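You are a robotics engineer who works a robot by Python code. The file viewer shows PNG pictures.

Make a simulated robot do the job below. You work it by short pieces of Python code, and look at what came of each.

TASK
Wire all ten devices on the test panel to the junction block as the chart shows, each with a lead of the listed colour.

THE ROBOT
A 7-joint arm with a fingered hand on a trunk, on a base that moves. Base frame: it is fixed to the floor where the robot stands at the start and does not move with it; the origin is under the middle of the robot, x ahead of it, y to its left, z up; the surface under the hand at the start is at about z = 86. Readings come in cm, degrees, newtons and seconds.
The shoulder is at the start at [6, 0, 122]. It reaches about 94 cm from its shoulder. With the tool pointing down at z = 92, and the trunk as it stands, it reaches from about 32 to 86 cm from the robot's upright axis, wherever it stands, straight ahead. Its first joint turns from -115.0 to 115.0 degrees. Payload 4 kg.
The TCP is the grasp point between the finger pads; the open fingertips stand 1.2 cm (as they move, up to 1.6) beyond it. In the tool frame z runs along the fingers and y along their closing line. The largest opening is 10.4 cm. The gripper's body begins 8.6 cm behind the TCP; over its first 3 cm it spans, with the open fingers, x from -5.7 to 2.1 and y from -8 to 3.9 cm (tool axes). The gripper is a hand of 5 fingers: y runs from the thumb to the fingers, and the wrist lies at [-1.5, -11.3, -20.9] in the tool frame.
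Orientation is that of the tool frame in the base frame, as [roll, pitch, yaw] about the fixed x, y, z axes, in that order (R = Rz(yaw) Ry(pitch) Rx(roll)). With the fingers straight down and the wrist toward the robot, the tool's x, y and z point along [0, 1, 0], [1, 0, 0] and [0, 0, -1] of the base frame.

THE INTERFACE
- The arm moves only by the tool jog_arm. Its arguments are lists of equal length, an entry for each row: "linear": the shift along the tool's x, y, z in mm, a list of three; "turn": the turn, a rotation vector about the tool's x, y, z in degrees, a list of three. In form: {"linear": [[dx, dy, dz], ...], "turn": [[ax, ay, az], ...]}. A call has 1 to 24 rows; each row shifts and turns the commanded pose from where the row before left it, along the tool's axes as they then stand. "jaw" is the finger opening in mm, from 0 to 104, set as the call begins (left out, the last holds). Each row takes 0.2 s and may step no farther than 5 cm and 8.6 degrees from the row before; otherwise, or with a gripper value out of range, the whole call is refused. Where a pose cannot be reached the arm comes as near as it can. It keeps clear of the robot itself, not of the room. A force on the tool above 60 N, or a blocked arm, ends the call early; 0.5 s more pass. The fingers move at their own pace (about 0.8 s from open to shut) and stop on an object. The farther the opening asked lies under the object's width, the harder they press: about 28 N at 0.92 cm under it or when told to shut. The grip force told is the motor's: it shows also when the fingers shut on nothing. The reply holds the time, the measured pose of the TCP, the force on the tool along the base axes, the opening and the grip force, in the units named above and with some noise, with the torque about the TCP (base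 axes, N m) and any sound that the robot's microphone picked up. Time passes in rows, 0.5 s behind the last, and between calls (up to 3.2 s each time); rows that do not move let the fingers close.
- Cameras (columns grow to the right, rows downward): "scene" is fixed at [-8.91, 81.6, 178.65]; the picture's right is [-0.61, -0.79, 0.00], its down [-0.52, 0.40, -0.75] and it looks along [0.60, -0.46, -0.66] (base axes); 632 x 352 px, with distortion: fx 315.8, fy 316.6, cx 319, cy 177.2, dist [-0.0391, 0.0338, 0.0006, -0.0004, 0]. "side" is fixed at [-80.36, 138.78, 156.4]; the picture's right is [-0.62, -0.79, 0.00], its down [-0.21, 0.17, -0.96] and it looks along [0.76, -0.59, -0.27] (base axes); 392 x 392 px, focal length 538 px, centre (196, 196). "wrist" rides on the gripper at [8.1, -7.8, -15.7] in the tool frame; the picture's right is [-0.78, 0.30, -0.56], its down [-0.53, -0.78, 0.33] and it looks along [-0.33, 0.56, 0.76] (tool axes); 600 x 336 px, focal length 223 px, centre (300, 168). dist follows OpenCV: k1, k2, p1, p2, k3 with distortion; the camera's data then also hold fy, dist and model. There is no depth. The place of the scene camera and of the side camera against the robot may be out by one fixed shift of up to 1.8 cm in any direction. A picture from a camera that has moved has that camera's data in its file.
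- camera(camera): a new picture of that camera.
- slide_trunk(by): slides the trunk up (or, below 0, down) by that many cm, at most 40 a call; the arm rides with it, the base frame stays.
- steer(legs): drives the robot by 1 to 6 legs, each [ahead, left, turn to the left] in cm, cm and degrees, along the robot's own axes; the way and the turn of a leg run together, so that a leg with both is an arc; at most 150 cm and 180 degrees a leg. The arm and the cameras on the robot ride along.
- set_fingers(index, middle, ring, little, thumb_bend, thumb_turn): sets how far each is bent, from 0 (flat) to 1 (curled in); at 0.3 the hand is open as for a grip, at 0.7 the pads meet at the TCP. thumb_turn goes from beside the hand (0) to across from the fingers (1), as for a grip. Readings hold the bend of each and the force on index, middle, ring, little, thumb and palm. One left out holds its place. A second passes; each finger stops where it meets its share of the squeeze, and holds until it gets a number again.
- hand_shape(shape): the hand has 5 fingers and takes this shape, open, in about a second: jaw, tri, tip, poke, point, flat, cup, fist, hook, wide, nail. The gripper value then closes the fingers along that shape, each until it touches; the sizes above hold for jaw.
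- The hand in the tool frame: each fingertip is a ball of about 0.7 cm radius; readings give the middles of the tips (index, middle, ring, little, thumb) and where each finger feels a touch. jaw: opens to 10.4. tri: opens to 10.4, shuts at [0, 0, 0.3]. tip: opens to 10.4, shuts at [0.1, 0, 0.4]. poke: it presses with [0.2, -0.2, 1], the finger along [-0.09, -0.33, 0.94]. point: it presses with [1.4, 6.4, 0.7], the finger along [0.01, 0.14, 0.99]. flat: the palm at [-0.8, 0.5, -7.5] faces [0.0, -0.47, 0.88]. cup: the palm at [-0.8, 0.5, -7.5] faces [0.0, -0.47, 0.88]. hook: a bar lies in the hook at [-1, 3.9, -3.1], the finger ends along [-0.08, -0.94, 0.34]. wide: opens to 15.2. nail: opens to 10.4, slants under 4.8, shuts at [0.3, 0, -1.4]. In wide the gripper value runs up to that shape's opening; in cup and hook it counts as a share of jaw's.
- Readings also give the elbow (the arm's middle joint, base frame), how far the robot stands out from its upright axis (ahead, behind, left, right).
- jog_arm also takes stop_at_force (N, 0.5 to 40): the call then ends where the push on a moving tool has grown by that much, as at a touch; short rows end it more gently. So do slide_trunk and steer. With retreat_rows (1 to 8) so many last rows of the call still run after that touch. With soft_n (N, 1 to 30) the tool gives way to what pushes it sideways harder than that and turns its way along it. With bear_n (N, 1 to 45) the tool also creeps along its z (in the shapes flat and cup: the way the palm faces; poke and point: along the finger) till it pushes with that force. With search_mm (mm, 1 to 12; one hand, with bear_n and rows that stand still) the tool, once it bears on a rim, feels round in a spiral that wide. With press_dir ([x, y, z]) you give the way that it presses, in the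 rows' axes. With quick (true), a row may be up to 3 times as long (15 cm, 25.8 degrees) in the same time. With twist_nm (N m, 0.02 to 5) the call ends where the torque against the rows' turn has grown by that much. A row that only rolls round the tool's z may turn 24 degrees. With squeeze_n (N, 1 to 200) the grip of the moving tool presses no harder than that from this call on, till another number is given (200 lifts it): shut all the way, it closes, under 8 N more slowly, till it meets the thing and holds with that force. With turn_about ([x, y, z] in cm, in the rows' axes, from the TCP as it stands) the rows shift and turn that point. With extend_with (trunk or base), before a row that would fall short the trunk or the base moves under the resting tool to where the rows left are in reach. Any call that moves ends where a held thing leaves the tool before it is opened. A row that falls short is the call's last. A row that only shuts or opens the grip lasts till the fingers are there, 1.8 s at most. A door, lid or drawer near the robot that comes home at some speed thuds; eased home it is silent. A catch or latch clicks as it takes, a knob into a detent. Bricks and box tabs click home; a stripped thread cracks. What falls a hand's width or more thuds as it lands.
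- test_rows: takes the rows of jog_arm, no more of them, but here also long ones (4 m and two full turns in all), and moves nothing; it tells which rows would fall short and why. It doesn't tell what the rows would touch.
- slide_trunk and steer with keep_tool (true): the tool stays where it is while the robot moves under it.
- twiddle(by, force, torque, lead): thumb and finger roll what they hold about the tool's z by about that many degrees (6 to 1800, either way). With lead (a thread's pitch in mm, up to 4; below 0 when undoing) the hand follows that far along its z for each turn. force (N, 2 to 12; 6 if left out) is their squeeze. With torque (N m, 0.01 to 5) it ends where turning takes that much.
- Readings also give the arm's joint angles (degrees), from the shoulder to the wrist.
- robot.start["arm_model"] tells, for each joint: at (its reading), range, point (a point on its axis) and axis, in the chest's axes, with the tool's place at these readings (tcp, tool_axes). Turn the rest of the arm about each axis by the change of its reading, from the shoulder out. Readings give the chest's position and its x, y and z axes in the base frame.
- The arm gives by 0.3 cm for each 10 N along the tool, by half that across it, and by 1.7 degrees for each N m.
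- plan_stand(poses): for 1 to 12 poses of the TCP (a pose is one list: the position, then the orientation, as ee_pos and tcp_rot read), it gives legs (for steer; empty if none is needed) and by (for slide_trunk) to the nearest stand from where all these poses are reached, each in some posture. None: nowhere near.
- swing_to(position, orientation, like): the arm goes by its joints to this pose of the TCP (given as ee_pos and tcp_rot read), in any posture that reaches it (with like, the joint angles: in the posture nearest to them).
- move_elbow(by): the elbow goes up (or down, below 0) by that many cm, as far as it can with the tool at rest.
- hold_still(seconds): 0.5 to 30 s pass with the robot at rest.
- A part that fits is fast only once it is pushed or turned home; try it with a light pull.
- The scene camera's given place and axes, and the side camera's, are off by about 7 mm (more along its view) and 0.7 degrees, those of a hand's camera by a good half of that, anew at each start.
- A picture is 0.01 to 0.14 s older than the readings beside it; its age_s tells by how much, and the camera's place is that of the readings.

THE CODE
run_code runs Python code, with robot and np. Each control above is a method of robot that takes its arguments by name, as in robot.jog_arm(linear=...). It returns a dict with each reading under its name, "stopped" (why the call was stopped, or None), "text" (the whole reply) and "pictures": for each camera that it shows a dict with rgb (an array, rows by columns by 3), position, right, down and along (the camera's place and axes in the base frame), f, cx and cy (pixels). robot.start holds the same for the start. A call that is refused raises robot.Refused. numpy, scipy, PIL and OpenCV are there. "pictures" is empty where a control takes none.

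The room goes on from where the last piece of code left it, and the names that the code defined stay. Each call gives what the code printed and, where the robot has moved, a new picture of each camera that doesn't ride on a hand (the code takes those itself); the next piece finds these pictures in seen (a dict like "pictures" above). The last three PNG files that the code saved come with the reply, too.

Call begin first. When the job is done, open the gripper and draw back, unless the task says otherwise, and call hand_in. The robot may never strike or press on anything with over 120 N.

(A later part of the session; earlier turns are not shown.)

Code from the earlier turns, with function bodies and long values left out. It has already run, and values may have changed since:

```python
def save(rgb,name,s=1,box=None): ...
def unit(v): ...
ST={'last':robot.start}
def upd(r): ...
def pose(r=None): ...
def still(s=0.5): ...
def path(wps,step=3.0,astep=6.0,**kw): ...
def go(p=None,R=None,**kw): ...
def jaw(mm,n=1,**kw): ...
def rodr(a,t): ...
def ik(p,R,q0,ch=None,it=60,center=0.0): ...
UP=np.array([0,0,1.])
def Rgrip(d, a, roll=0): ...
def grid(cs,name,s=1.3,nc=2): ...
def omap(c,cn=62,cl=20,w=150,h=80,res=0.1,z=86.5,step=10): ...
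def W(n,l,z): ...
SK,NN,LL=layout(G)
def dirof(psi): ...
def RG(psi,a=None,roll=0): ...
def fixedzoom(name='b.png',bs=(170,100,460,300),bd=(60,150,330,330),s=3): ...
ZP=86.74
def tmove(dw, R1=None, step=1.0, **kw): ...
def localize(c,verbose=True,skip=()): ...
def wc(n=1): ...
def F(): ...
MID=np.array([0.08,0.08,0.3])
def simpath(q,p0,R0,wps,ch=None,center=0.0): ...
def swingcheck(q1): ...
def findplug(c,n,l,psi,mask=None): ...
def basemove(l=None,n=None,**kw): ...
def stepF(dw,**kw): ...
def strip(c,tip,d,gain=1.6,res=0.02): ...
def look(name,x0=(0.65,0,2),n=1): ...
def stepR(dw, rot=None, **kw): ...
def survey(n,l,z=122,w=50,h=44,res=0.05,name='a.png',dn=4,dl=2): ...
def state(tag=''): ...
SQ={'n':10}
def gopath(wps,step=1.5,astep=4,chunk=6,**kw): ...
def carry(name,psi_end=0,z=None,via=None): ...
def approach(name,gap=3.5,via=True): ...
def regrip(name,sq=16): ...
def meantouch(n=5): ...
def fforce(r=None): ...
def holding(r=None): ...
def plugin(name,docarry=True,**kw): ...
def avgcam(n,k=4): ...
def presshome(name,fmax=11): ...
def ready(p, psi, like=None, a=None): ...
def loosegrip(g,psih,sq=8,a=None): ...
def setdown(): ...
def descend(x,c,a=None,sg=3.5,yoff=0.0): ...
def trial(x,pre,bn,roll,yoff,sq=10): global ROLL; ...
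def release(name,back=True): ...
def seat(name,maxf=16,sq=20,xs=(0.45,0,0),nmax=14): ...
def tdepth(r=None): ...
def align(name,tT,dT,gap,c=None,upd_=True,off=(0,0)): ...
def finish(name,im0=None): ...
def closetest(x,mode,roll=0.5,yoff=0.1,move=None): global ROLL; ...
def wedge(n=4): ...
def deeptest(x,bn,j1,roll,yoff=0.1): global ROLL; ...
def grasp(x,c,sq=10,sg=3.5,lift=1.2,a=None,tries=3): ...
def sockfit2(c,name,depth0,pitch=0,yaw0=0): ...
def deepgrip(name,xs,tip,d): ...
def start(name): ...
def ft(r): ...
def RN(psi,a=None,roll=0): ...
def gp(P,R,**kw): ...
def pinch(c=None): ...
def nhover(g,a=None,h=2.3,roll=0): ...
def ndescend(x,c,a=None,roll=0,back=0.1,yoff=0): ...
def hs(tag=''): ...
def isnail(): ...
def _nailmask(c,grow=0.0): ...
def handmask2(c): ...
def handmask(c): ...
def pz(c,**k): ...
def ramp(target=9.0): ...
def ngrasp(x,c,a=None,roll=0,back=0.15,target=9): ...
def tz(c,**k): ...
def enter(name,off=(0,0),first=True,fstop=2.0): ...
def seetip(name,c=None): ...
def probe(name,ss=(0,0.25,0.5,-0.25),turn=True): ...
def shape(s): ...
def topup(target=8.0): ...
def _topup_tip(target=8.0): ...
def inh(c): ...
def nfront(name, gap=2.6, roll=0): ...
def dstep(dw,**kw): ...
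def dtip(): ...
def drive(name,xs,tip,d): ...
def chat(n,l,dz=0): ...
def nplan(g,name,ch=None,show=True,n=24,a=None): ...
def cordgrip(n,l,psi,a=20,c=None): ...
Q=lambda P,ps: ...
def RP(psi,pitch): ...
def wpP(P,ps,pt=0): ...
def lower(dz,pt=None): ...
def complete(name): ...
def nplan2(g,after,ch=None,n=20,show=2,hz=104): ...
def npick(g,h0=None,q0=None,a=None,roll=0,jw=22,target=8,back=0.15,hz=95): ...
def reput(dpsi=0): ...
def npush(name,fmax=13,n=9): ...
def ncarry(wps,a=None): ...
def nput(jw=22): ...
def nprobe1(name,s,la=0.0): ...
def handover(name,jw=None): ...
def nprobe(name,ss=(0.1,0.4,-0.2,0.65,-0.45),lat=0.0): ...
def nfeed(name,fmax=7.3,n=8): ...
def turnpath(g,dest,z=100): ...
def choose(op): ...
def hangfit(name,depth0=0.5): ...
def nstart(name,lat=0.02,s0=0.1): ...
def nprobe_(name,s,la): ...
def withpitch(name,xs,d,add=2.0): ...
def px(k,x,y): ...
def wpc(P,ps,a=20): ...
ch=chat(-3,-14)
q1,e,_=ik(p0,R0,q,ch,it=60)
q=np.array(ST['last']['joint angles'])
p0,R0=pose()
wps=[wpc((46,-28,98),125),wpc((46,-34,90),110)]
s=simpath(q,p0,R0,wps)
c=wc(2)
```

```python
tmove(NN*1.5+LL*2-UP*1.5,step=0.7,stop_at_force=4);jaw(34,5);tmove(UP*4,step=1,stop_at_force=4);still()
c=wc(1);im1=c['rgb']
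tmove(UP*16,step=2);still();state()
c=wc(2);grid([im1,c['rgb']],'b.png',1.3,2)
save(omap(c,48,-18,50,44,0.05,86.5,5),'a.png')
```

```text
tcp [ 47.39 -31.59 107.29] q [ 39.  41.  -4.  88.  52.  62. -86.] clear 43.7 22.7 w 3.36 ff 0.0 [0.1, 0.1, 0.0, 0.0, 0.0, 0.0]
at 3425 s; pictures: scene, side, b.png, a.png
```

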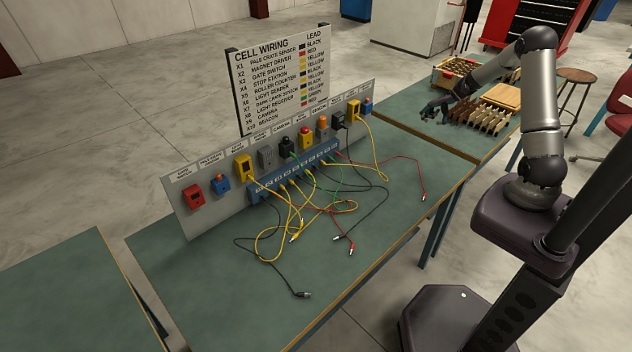

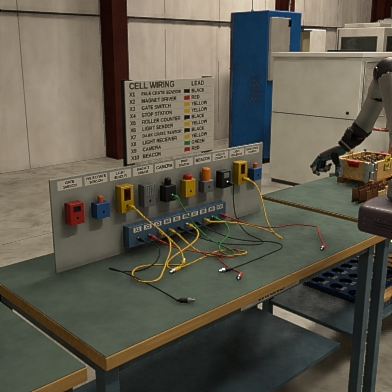

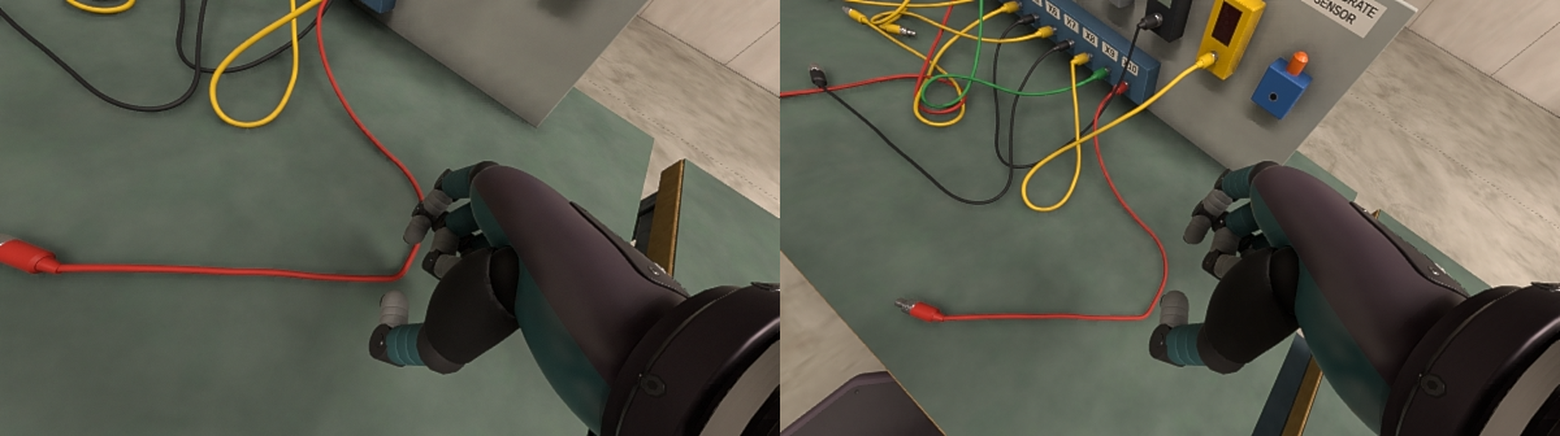

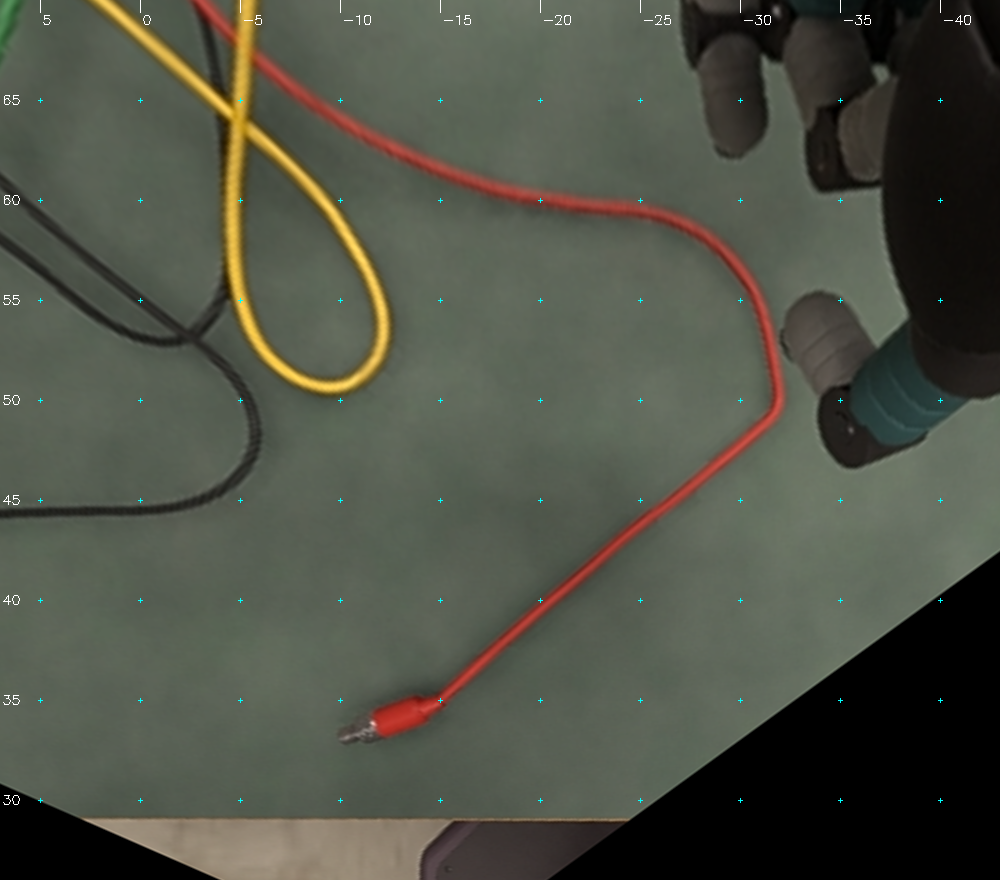

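```python
g,f=findplug(c,34.2,-12.9,108);print(g,f)
after=turnpath(g,(56,0,105),z=100)
for bn,bl in [(-3,-10),(-8,-10),(-12,-10),(-8,-3),(-12,-3),(-8,3),(-12,-18)]:
    print(bn,bl);h0,op=nplan2(g,after,ch=chat(bn,bl),hz=110)
```

```text
[ 34.31 -13.39 110.42] 0.15499869113940837
-3 -10
   [  24.   21.  -15.  125. -117.  -65.   88.] -> [-38.  44. -15.  96. 129. -49. -14.] {'margin': 15.87, 'err': 0.0, 'arm': 25.22, 'hand': 0.02, 'elbow': 137.63, 'trav': 285.85, 'score': 44.0}
   [  -5.   28.  -50.  125. -107.  -78.   82.] -> [-74.  81. -80.  96.  46.  46.  98.] {'margin': 15.86, 'err': 0.0, 'arm': 23.76, 'hand': 0.02, 'elbow': 127.31, 'trav': 225.45, 'score': 33.57}
-8 -10
   [  30.   25.   -3.  117. -118.  -60.   95.] -> [-37.  50. -18.  85. 135. -49. -23.] {'margin': 24.4, 'err': 0.0, 'arm': 25.34, 'hand': 0.02, 'elbow': 137.54, 'trav': 297.56, 'score': 52.05}
   [   2.   29.  -36.  117. -107.  -73.   89.] -> [-66.  80. -78.  85.  41.  47. 102.] {'margin': 24.39, 'err': 0.0, 'arm': 24.41, 'hand': 0.02, 'elbow': 127.78, 'trav': 218.88, 'score': 42.89}
-12 -10
   [  -6.   37.  -45.  111. -101.  -78.   92.] -> [-56.  72. -63.  76.  17.  45. 116.] {'margin': 31.53, 'err': 0.0, 'arm': 23.68, 'hand': 0.02, 'elbow': 132.97, 'trav': 180.79, 'score': 57.47}
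   [ 81.  55.  71. 111.  -3.  37. -32.] -> [ -1.  59.  38.  76.  94. -76. -15.] {'margin': 31.53, 'err': 0.0, 'arm': 22.56, 'hand': 0.02, 'elbow': 126.17, 'trav': 169.38, 'score': 49.56}
-8 -3
   [  10.   35.  -39.  109. -110.  -81.   87.] -> [-60.  73. -71.  91.  33.  36. 100.] {'margin': 27.31, 'err': 0.0, 'arm': 23.98, 'hand': 0.02, 'elbow': 132.42, 'trav': 199.26, 'score': 51.78}
   [  31.   30.  -12.  109. -120.  -70.   92.] -> [-63.  85. -84.  91.  56.  45.  85.] {'margin': 27.32, 'err': 0.0, 'arm': 25.11, 'hand': 0.02, 'elbow': 124.91, 'trav': 266.81, 'score': 40.72}
-12 -3
   [  31.   33.   -8.  103. -121.  -68.   97.] -> [-56.  83. -80.  82.  48.  44.  92.] {'margin': 34.4, 'err': 0.0, 'arm': 25.05, 'hand': 0.02, 'elbow': 126.46, 'trav': 244.49, 'score': 50.42}
   [ 72.  42.  46. 103.  26.  50. -60.] -> [ 22.  75.  70.  82.  66. -93. -20.] {'margin': 22.26, 'err': 0.0, 'arm': 24.05, 'hand': 0.02, 'elbow': 130.6, 'trav': 172.12, 'score': 45.63}
-8 3
   [  20.   39.  -35.  100. -114.  -85.   87.] -> [-53.  68. -66.  94.  29.  28.  96.] {'margin': 30.73, 'err': 0.0, 'arm': 23.77, 'hand': 0.02, 'elbow': 133.89, 'trav': 190.42, 'score': 57.27}
   [ 95.  63.  74. 100. -12.  55. -37.] -> [ 10.  48.  29.  94.  93. -60. -12.] {'margin': 18.68, 'err': 0.0, 'arm': 22.68, 'hand': 0.02, 'elbow': 123.67, 'trav': 182.13, 'score': 33.4}
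-12 -18
   [-23.  35. -51. 117. -93. -74.  95.] -> [-59.  74. -62.  66.  14.  54. 124.] {'margin': 30.25, 'err': 0.0, 'arm': 23.49, 'hand': 0.02, 'elbow': 131.74, 'trav': 179.92, 'score': 54.69}
   [ 74.  53.  73. 117.  -6.  26. -22.] -> [-12.  63.  35.  66.  99. -80. -15.] {'margin': 30.26, 'err': 0.0, 'arm': 22.06, 'hand': 0.03, 'elbow': 126.79, 'trav': 178.23, 'score': 48.7}
at 3425 s; pictures: none, as the robot has not moved
```

```python
tmove(UP*8,step=2);basemove(n=-11.5,l=-10);state()
h0,op=nplan2(g,after,hz=110,show=8,n=30)
q=np.array(ST['last']['joint angles']);p0,R0=pose()
wps=[(h0,RG(g[2])),wpP((g[0],g[1],95),g[2]),wpP((g[0],g[1],ZP),g[2])]+[wpP(P,ps) for P,ps in after]
s=simpath(q,p0,R0,wps);print({k:(np.round(v,2)) for k,v in s.items()})
```

```text
base [-11.46  -9.87  -0.34 121.91] None
 tcp [ 38.97 -31.66 115.16] q [ 38.  34.  -6.  85.  49.  69. -78.] clear 49.7 30.7 w 3.36 ff 0.0 [0.0, 0.1, 0.1, 0.0, 0.0, 0.0]  
   [  -6.   36.  -45.  111. -102.  -78.   91.] -> [-58.  72. -64.  78.  19.  44. 115.] {'margin': 30.58, 'err': 0.0, 'arm': 23.72, 'hand': 0.03, 'elbow': 132.76, 'trav': 183.19, 'score': 56.17}
   [ 80.  50.  67. 111.   6.  37. -40.] -> [  5.  64.  50.  78.  85. -83. -14.] {'margin': 30.59, 'err': 0.0, 'arm': 22.83, 'hand': 0.03, 'elbow': 127.23, 'trav': 155.97, 'score': 50.3}
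   [  15.   29.  -18.  111. -112.  -66.   95.] -> [-61.  84. -81.  78.  45.  51. 100.] {'margin': 30.59, 'err': 0.0, 'arm': 25.08, 'hand': 0.03, 'elbow': 125.36, 'trav': 237.49, 'score': 45.6}
   [ 86.  68.  82. 111. -29.  41. -11.] -> [-19.  52.   7.  78. 117. -60. -19.] {'margin': 28.17, 'err': 0.0, 'arm': 21.61, 'hand': 0.03, 'elbow': 122.41, 'trav': 222.44, 'score': 39.94}
   [ 65.  36.  44. 111.  38.  44. -65.] -> [  15.   85.   82.   78.   56. -105.  -21.] {'margin': 10.43, 'err': 0.0, 'arm': 23.77, 'hand': 0.03, 'elbow': 125.16, 'trav': 186.91, 'score': 26.66}
   [ 14.  29. -19. 111.  69.  66. -85.] -> [-48.  60. -41.  78. 164. -44. -43.] {'margin': 0.0, 'err': 0.01, 'arm': 25.05, 'hand': 0.03, 'elbow': 136.85, 'trav': 225.06, 'score': 23.95}
   [ 36.  28.   7. 111.  59.  57. -80.] -> [-48.  60. -41.  78. 164. -44. -43.] {'margin': 0.0, 'err': 0.03, 'arm': 25.22, 'hand': 0.03, 'elbow': 136.56, 'trav': 268.6, 'score': 11.57}
{'q': array([-47.55,  59.88, -41.23,  77.54, 164.  , -43.81, -42.96]), 'margin': np.float64(0.0), 'err': np.float64(0.03), 'arm': np.float64(25.3), 'hand': np.float64(0.03), 'elbow': np.float64(136.99), 'trav': np.float64(286.51)}
at 3428 s; pictures: scene, side
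```

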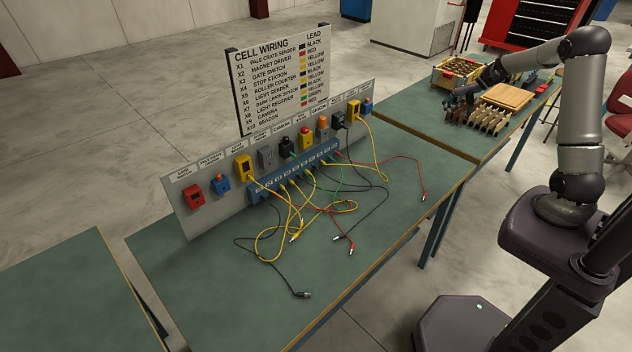

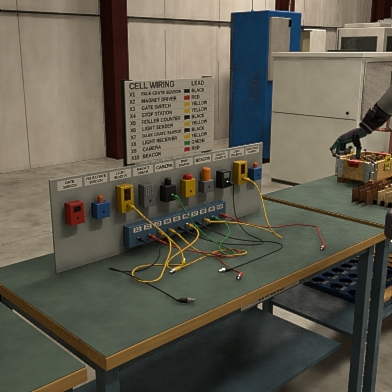

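```python
o=choose(op);print(o['q0'].round(0),swingcheck(o['q0']))
ok=npick(g,h0,o['q0'],a=30,jw=21,back=0.1);print(ok);state()
```

```text
[ 80.  50.  67. 111.   6.  37. -40.] (np.float64(42.267774957282874), np.float64(19.64303768869839), np.float64(106.03910259081478), np.float64(38.991024347807354))
over tcp [ 34.53 -14.32  93.74] q [ 71.  69.  51. 110.  -3.  20. -50.] clear 30.6 8.4 w 2.13 ff 0.0 [0.0, 0.0, 0.0, 0.0, 0.0, 0.1]  
plug [ 34.27 -13.24 106.81] 0.171
touch [ 34.41 -13.39  86.95] stopped in row 8: th [0.0, 0.1, 0.0, 0.0, 0.0, 0.0] None
  bear z [ 34.36 -13.43  86.75] w 2.13 ff 0.1 [0.8, 0.0, 0.0, 0.0, 1.6, 0.0] touch [[-0.32, 2.1, -0.8], None, None, None, [-0.21, -2.17, -0.77]] F [-0.1  0.2  2.2]  
  shut z [ 34.4  -13.41  86.73] w 0.95 ff 5.2 [7.4, 0.0, 0.0, 0.0, 6.7, 0.1] touch [[0.18, 0.8, -1.21], None, None, None, [0.32, -0.92, -1.42]] F [ 0.  -0.1  2.8]  
  lift z [ 34.26 -13.3   87.58] w 0.85 ff 7.7 [7.5, 0.0, 0.1, 0.0, 7.8, 0.0] touch [[0.35, 0.57, -1.32], None, None, None, [0.25, -0.93, -1.38]] F [-0.2  0.1 -0.4]  
  in hand [ 3.17 -0.08  0.32] [0.87 0.01 0.5 ] [-0.08 -0.04  0.75] [-0.01 -0.01  0.  ]
True
 tcp [ 34.17 -12.78  86.23] q [ 69.  80.  47. 108.  -6.  10. -54.] clear 23.8 0.9 w 0.85 ff 7.7 [7.5, 0.0, 0.1, 0.0, 7.8, 0.0]
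at 3450 s; pictures: scene, side, a.png
```

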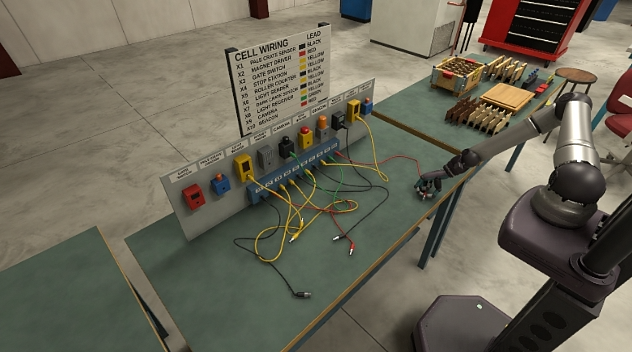

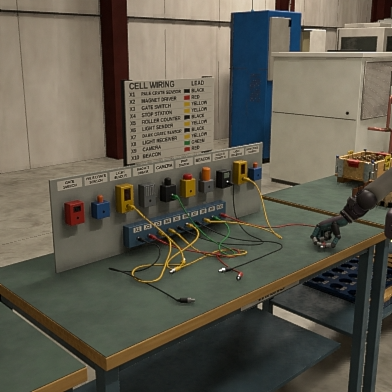

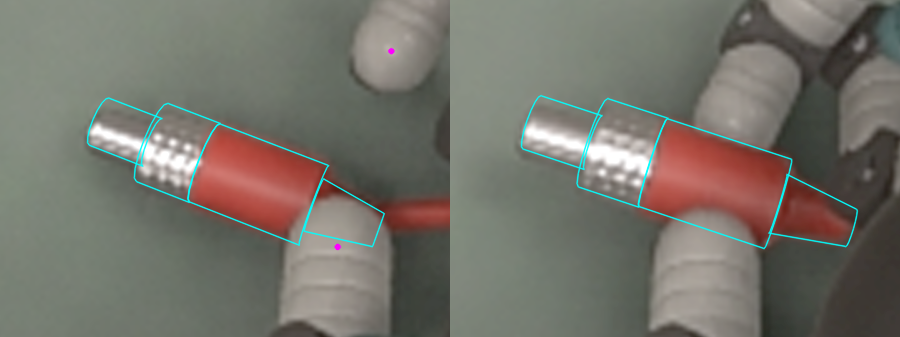

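```python
print(after)
ok=ncarry(after[:3],a=30);state()
if ok:
    r=upd(robot.move_elbow(by=6));state()
    ok=ncarry([((53,-3,106),0)],a=30);state()
c=wc(2);save(c['rgb'],'a.png',1.6)
```

```text
[((np.float64(34.31015593165163), np.float64(-13.38533971145267), np.float64(94.0)), np.float64(110.41518143859604)), ((np.float64(41.54010395443442), np.float64(-8.923559807635112), np.float64(100.0)), np.float64(73.61012095906403)), ((np.float64(48.77005197721721), np.float64(-4.461779903817556), np.float64(101.33333333333333)), np.float64(36.80506047953202)), ((np.float64(56.0), np.float64(-1.7763568394002505e-15), np.float64(105.0)), np.float64(0.0))]
 carry [ 34.3 -13.4  93.9] w 0.85 7.6 F [ 0.4  0.8 -0.1] clear [29.5  7.2]
 carry [ 41.6  -9.  100.2] w 0.85 7.6 F [0.2 0.2 0.1] clear [35.8 13.4]
 carry [ 48.6  -4.5 101.2] w 0.85 7.4 F [-0.4  0.3  0.1] clear [35.5 14.5]
 tcp [49.07 -4.25 99.87] q [ 28.  56.  50. 111.  56. -54. -16.] clear 35.5 14.5 w 0.85 ff 7.6 [7.4, 0.0, 0.0, 0.1, 7.4, 0.0]  
 tcp [49.12 -4.06 99.83] q [  9.  44.  25. 112.  60. -38.  -2.] clear 37.7 14.5 w 0.85 ff 8.1 [7.5, 0.1, 0.0, 0.1, 7.4, 0.0]  
 carry [ 53.   -3.1 106.1] w 0.85 7.5 F [ 0.   0.2 -0.6] clear [39.6 19.4]
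 tcp [ 53.48  -3.19 104.73] q [ -3.  49.  27.  88. 101. -67. -12.] clear 39.6 19.4 w 0.85 ff 7.8 [7.5, 0.1, 0.0, 0.0, 7.4, 0.0]
at 3463 s; pictures: scene, side, a.png
```

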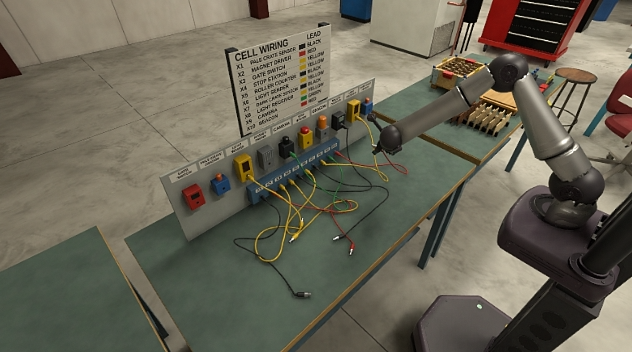

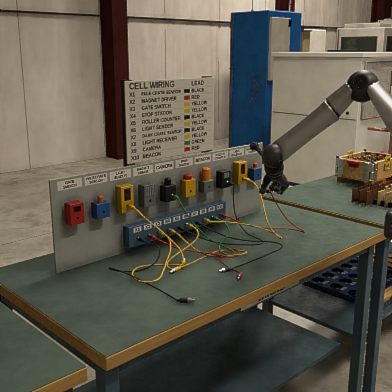

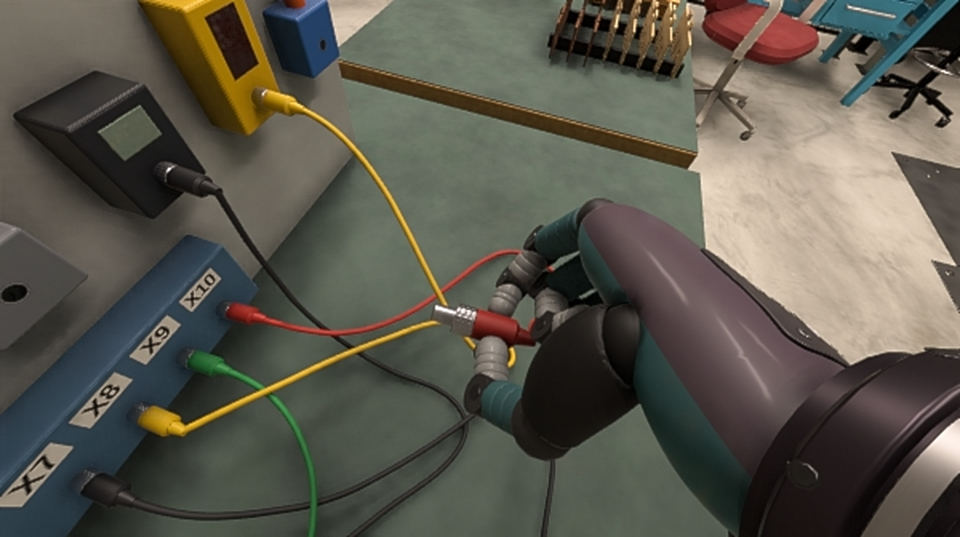

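```python
basemove(l=4,n=-2.5,keep_tool=True);state()
ok=ncarry([((60,2,106),0),((68,2.5,105),0)],a=30);state()
if ok: ok=nstart('beacon')
state()
```

```text
base [ -2.58   3.95  -0.28 121.95] None
 tcp [ 53.41  -3.27 104.86] q [ 12.  35.  23. 113.  92. -51.  -4.] clear 41.3 19.5 w 0.85 ff 7.8 [7.5, 0.0, 0.0, 0.0, 7.5, 0.0]  
 carry [ 59.9   2.  105.8] w 0.85 7.4 F [ 0.5 -0.1 -0.4] clear [35.3 16.7]
 carry [ 67.9   2.5 105. ] w 0.85 7.4 F [ 0.3 -0.7 -1.1] clear [29.   8.8]
 tcp [ 68.38   2.42 103.7 ] q [  4.  54.  24.  79. 100. -60. -21.] clear 29.0 8.8 w 0.85 ff 7.1 [7.4, 0.1, 0.1, 0.1, 7.4, 0.0]  
  front: tip [-3.09  0.45 -0.04] yaw 5.8 F [-0.  -0.3 -0.1] 5.8
 loc [('beacon', 0.95)] shift [0.03 0.   0.01] res 0.1
  front: tip [-2.59  0.07  0.09] yaw 0.8 F [ 0.2 -0.1 -0.4] 5.7
  probe 0.1 steps 5 tip [ 0.15  0.25 -0.14] across 0.29 yaw 1.9 [[-2.6, 0.0, -0.6], [-5.2, -0.6, -0.6]] 10.1 0.78
  probe 0.4 steps 7 tip [ 0.44 -0.01 -0.45] across 0.18 yaw -0.8 [[-1.8, -1.0, -0.7], [-2.9, -0.1, -0.5], [-4.9, -0.7, -0.7]] 10.4 0.8
  feed: pinch [-2.75 -0.01 -0.42] tip [ 0.53  0.03 -0.36] yaw 0.6 F [-5.47 -0.51 -0.8 ] 10.7 10.2 0.8 
  feed: pinch [-2.62 -0.05 -0.33] tip [ 0.65  0.06 -0.27] yaw 1.7 F [-6.68 -0.59 -0.83] 10.6 10.0 0.8 
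started True
 tcp [ 74.98   2.33 102.62] q [  1.  66.  25.  57. 103. -66. -30.] clear 22.9 2.0 w 0.8 ff 10.2 [10.6, 0.1, 0.0, 0.0, 10.0, 0.1]
at 3495 s; pictures: scene, side, a.png
```

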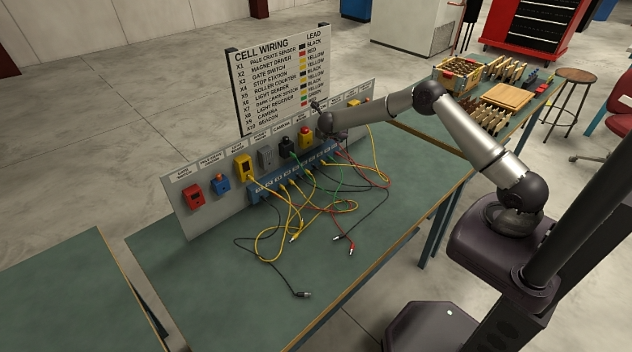

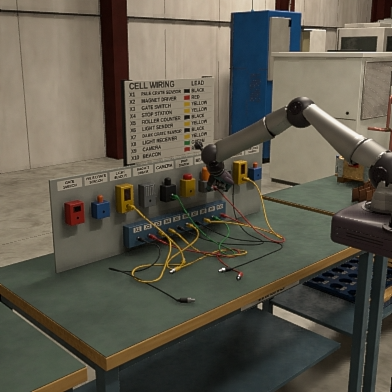

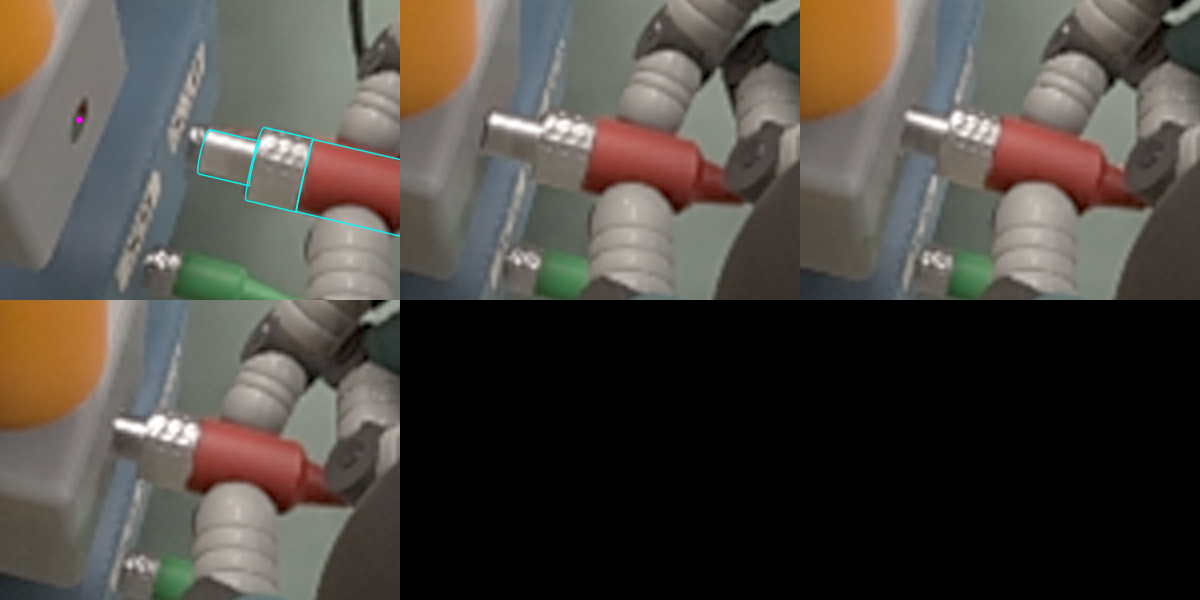

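```python
def withpitch(name,xs,d,add=None):
    est=np.degrees(np.arcsin(d[2]));pt=np.clip(0.5*est+1,-5,4);print('   pitch est %.1f use %.1f'%(est,pt))
    d2=unit(dirof(xs[2])+UP*np.tan(np.radians(pt)));return SK[name]+d2*xs[0],d2
def deepgrip(name,xs,tip,d,dz=0.0):
    Rg=Rgrip(d,35,0);tgt=tip-d*3.5-UP*(0.14-dz)-Rg@MID
    go(tgt+UP*2.2-NN*1.0,Rg,step=1.2,stop_at_force=4);still()
    c=localize(wc(),False,skip=(name,));p,R=c['tool'];tmove(tgt-p,Rg@R.T,step=0.4,stop_at_force=3)
    c=localize(wc(),False,skip=(name,));p,R=c['tool']
    if np.abs(tgt-p).max()>0.1: tmove(tgt-p);p=tgt
    jaw(17,2);jaw(0,4,squeeze_n=12);SQ['n']=12;r=still();td=tdepth();print('   deep grip w',r['gripper_width'],r['finger forces'],td,F())
    if not holding(): return False
    if fforce()<6.5 or (td is not None and td[0].mean()<-0.1): print('   !! abnormal deep grip');return False
    ax=np.cross(d,NN);an=np.arcsin(np.linalg.norm(ax));n=int(np.ceil(np.degrees(an)/4))
    for k in range(n):
        dRk=rodr(unit(ax),an/n);pn=SK[name]+dRk@(p-SK[name]);tmove(pn-p+NN*0.02,dRk);p=pn
    return holding()
print(MID)
xs,tip,d,ims=handover('beacon');save(np.vstack(ims),'a.png',1.5)
c=wc(2);save(c['rgb'],'b.png',1.6)
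```

```text
[0.08 0.08 0.3 ]
   open [0.0, 0.0, 0.1, 0.0, 0.0, 0.1] 2.21 None 
no sockets
   hang: views [ 0.51  0.04 -1.29] [ 0.51 -0.    0.39] pitch 5.2 yaw 0.7 -> [0.58 0.06 1.05]
at 3509 s; pictures: scene, side, a.png, b.png
```

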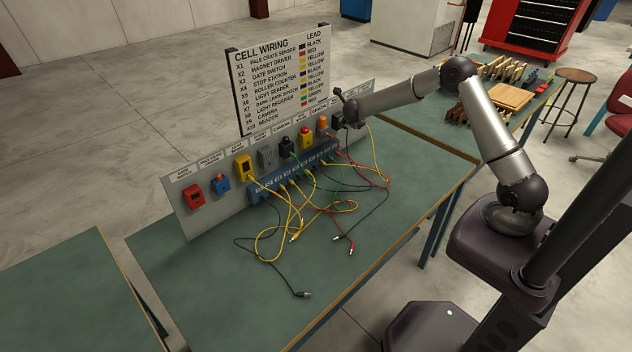

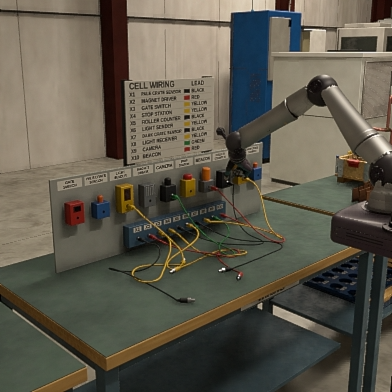

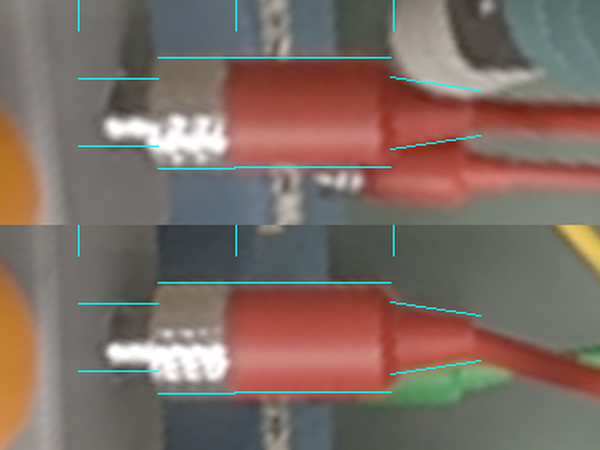

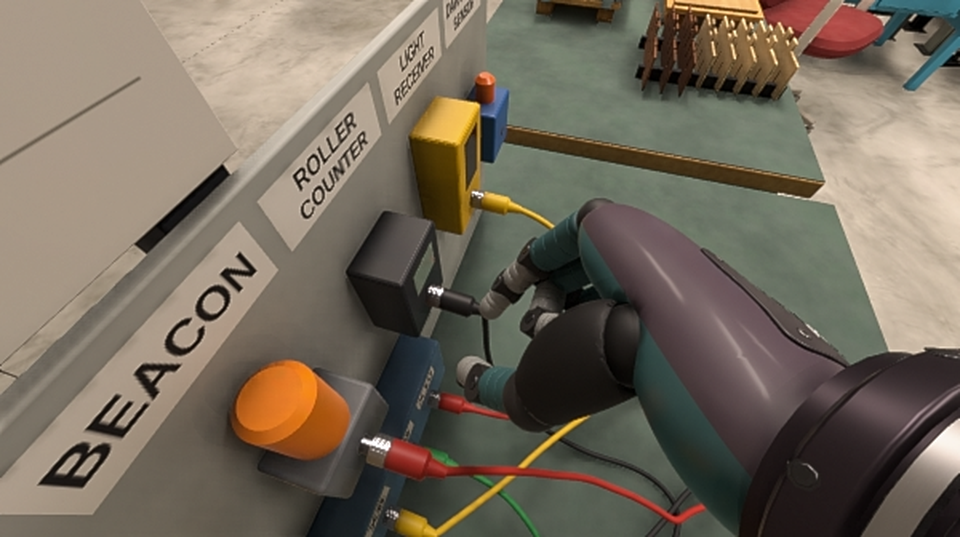

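```python
d=unit(dirof(0.3)+UP*np.tan(np.radians(2.0)));xs=np.array([0.55,0.04,0.3]);tip=SK['beacon']+d*xs[0]
ok=deepgrip('beacon',xs,tip,d);print(ok);state()
c=wc(2);save(tz(c,gain=1.6,half=70,s=5),'a.png')
```

```text
no sockets
no sockets
   deep grip w 1.42 [10.1, 0.0, 0.0, 0.0, 9.2, 0.0] (array([0.25, 0.23]), array([0.38, 0.16])) [-0.78 -1.03 -0.07]
True
 tcp [ 74.02   2.62 104.35] q [  3.  60.  24.  68.  97. -59. -22.] clear 25.7 3.5 w 1.42 ff 11.9 [10.6, 0.0, 0.0, 0.0, 9.0, 0.1]
at 3519 s; pictures: scene, side, a.png
```

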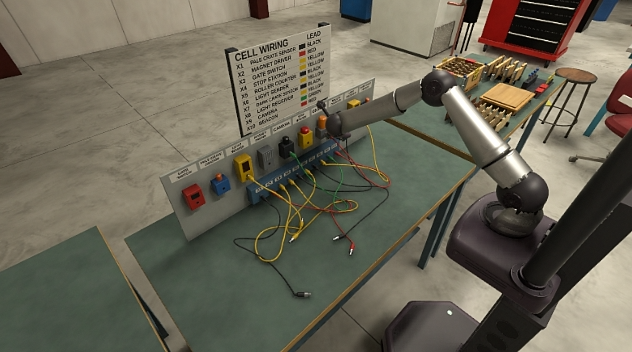

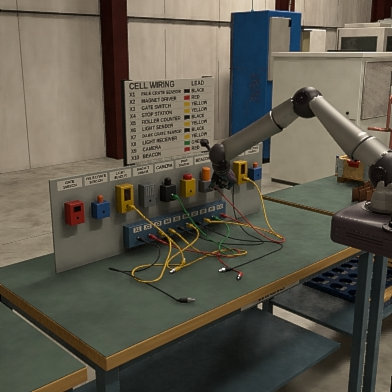

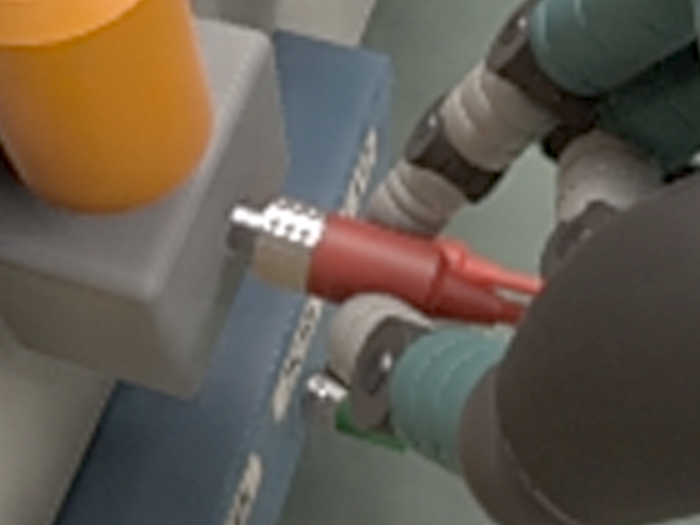

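```python
c,xs2,fun,pm=look('beacon',(xs[0],0,1))
ok,st=seat('beacon',xs=xs2)
if st: grid(st,'b.png',0.75,5)
if ok: save(release('beacon'),'a.png',1.5)
print(ok);state()
```

```text
no sockets
no sockets
   seen [0.67 0.09 4.86] pinch [-2.76 -0.12 -0.05] | push 0.0 [-5.52  0.67 -0.2 ] 17.2  
no sockets
   seen [ 0.7   0.07 -1.96] pinch [-2.71  0.06 -0.13] | push 0.24 [-8.58 -0.18  0.28] 17.9  
no sockets
   seen [ 0.77 -0.02 -1.57] pinch [-2.59 -0.05 -0.13] | push 0.24 [-12.18  -0.32  -0.34] 18.6  
no sockets
   seen [ 0.88  0.07 -1.57] pinch [-2.44  0.07 -0.08] | push 0.24 [-10.43  -0.97  -0.2 ] 18.1 snap 
no sockets
   seen [ 1.    0.02 -0.29] pinch [-2.34 -0.07 -0.09] | push 0.2 [-12.37   0.35   0.34] 17.7  
no sockets
 released; depth fit [ 1.22 -0.08  0.9 ]   
True
 tcp [ 71.96   2.52 107.47] q [  3.  55.  26.  71.  99. -63. -21.] clear 27.2 5.4 w 2.39 ff 0.1 [0.0, 0.0, 0.1, 0.1, 0.0, 0.0]
at 3533 s; pictures: scene, side, b.png, a.png
```

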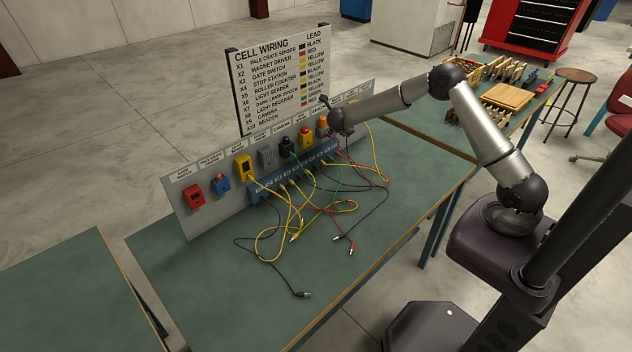

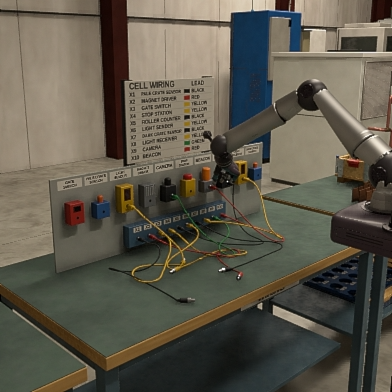

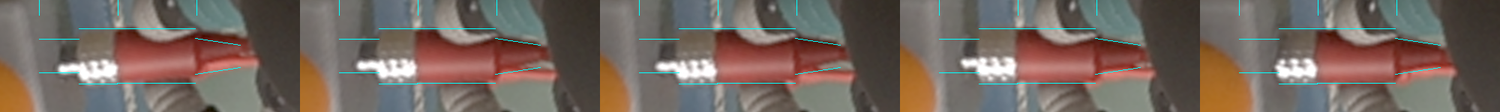

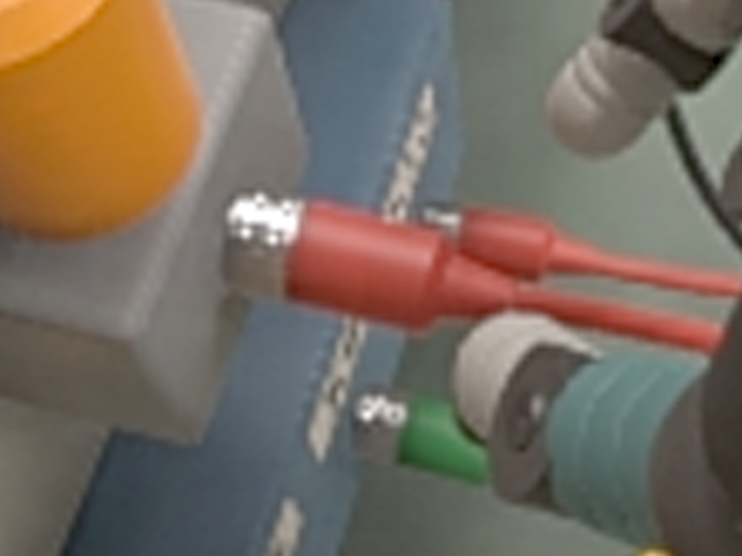

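```python
tmove(UP*6-NN*4,step=1.5);go(W(58,3,116),step=2)
c=survey(50,8,z=130,w=76,h=52,res=0.06,dn=4,dl=-2);cS=c
save(c['rgb'],'b.png',2)
```

```text
survey tcp [ 49.73   4.91 110.9 ] q [ 34.  21.  43. 115. 136. -38. -38.] clear 46.2 24.2 w 2.39 ff 0.0 [0.0, 0.0, 0.0, 0.0, 0.1, 0.0]
at 3538 s; pictures: scene, side, a.png, b.png
```

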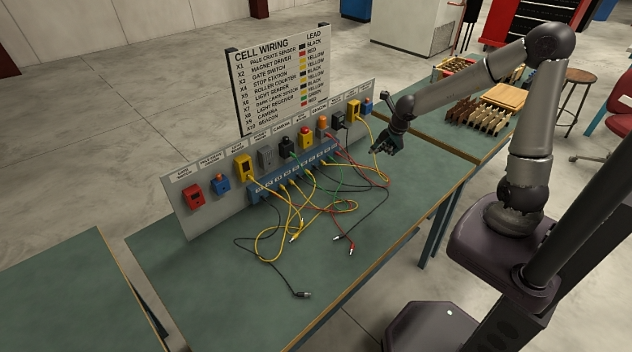

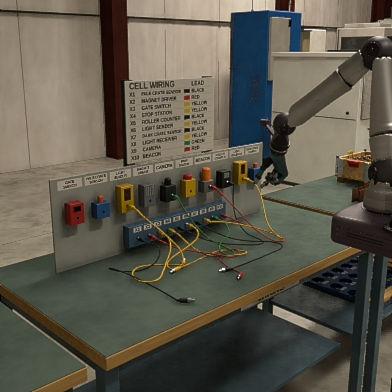

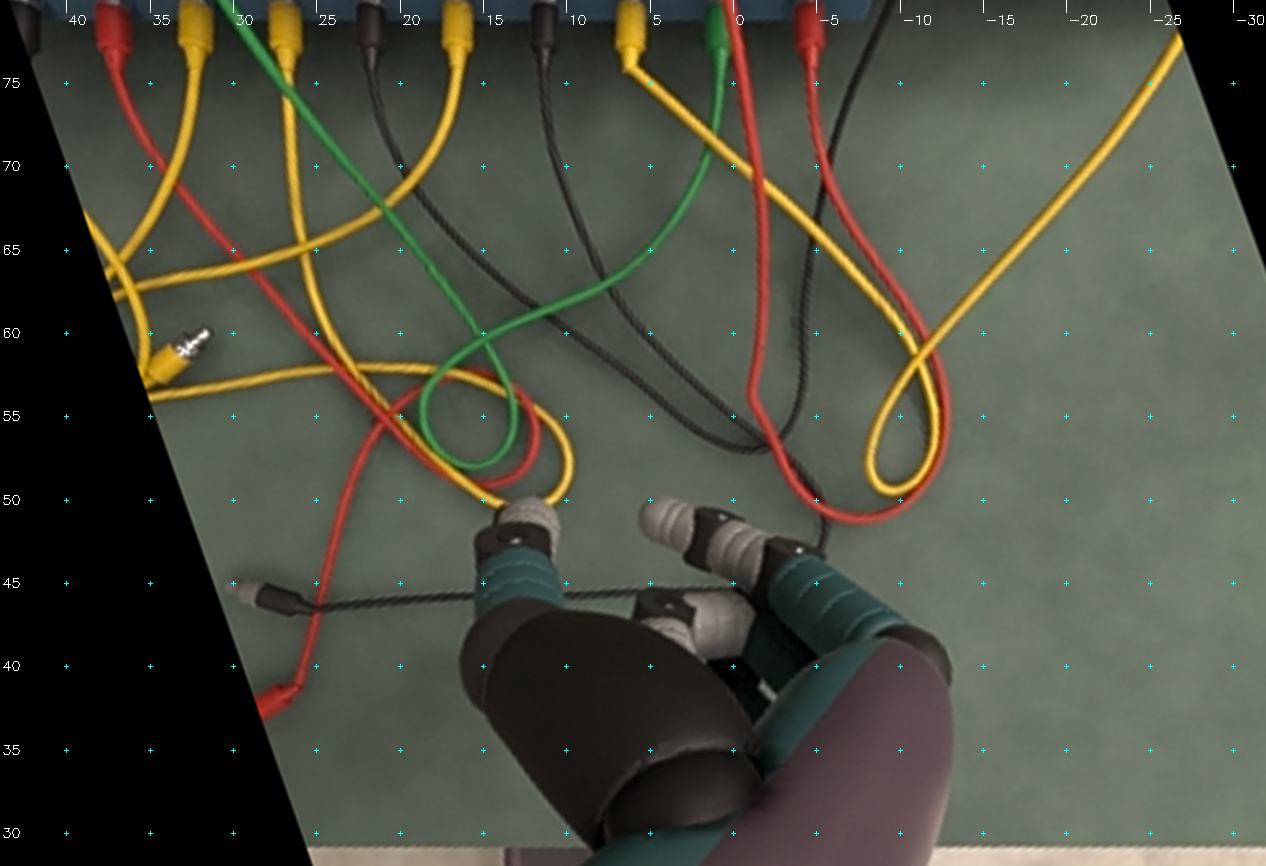

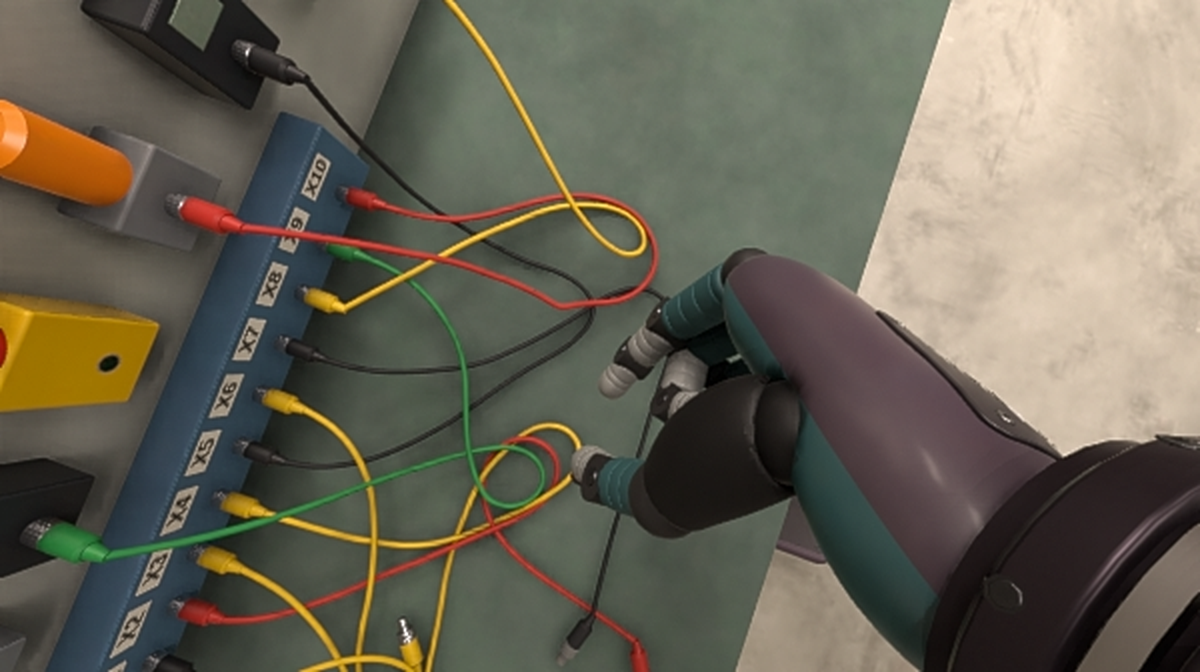

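```python
basemove(n=-6,l=20)
c=survey(42,28,z=122,w=40,h=34,res=0.04,dn=4,dl=2)
g,f=findplug(c,44.4,27.2,72);print(g,f)
after=turnpath(g,(50,16,107),z=100);print(after)
for bn,bl in [(-6,20),(-6,12),(-6,28),(-10,20)]:
    print(bn,bl);h0,op=nplan2(g,after,ch=chat(bn,bl),hz=110)
```

```text
base [ -6.    20.08  -0.22 121.93] None
survey tcp [ 43.74  25.58 102.83] q [ 17.  29.  32. 121. 116. -30. -11.] clear 44.2 16.1 w 2.39 ff 0.1 [0.0, 0.0, 0.0, 0.0, 0.0, 0.0]  
[44.06 26.97 69.76] 0.1230662668484554
[((np.float64(44.06084667587027), np.float64(26.970395303081823), np.float64(94.0)), np.float64(69.76354961704605)), ((np.float64(47.03042333793513), np.float64(21.48519765154091), np.float64(100.5)), np.float64(34.881774808523026)), ((np.float64(50.0), np.float64(16.0), np.float64(107.0)), np.float64(0.0))]
-6 20
   [ 36.  20.  36. 131. -26. -14.  54.] -> [-17.  33.  -7. 111. 108. -40.  -9.] {'margin': 21.17, 'err': 0.0, 'arm': 25.06, 'hand': 0.03, 'elbow': 137.26, 'trav': 180.43, 'score': 52.13}
   [-35.  21. -42. 131. -58. -31. 100.] -> [-60.  56. -65. 111.  16.  20. 103.] {'margin': 21.14, 'err': 0.0, 'arm': 23.3, 'hand': 0.03, 'elbow': 132.83, 'trav': 136.37, 'score': 47.98}
-6 12
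   [ 26.  22.  44. 129.  28. -18.   9.] -> [  7.  41.  37. 107.  97. -68.  -2.] {'margin': 22.6, 'err': 0.0, 'arm': 23.55, 'hand': 0.03, 'elbow': 133.48, 'trav': 140.49, 'score': 50.14}
   [-58.  25. -51. 129. -47. -25. 104.] -> [-68.  57. -64. 107.   7.  29. 119.] {'margin': 22.58, 'err': 0.0, 'arm': 22.46, 'hand': 0.03, 'elbow': 130.14, 'trav': 138.33, 'score': 46.17}
-6 28
   [ 19.  18.   1. 128. -72. -27.  94.] -> [-52.  64. -73. 113.  62.  20.  54.] {'margin': 23.62, 'err': 0.0, 'arm': 25.2, 'hand': 0.03, 'elbow': 137.45, 'trav': 182.98, 'score': 54.6}
   [ 45.  20.  30. 128. -69. -19.  86.] -> [-24.  36. -30. 113. 112. -23. -16.] {'margin': 23.63, 'err': 0.0, 'arm': 25.21, 'hand': 0.03, 'elbow': 137.63, 'trav': 216.65, 'score': 53.84}
-10 20
   [ -8.  21. -12. 123. -57. -22.  94.] -> [-58.  65. -71. 103.  35.  26.  87.] {'margin': 28.45, 'err': 0.0, 'arm': 24.69, 'hand': 0.03, 'elbow': 136.27, 'trav': 144.72, 'score': 59.28}
   [ 28.  23.  29. 123. -31. -12.  60.] -> [-29.  40. -25. 103. 125. -33. -22.] {'margin': 28.46, 'err': 0.0, 'arm': 25.22, 'hand': 0.03, 'elbow': 137.62, 'trav': 197.69, 'score': 59.19}
at 3543 s; pictures: scene, side, a.png
```

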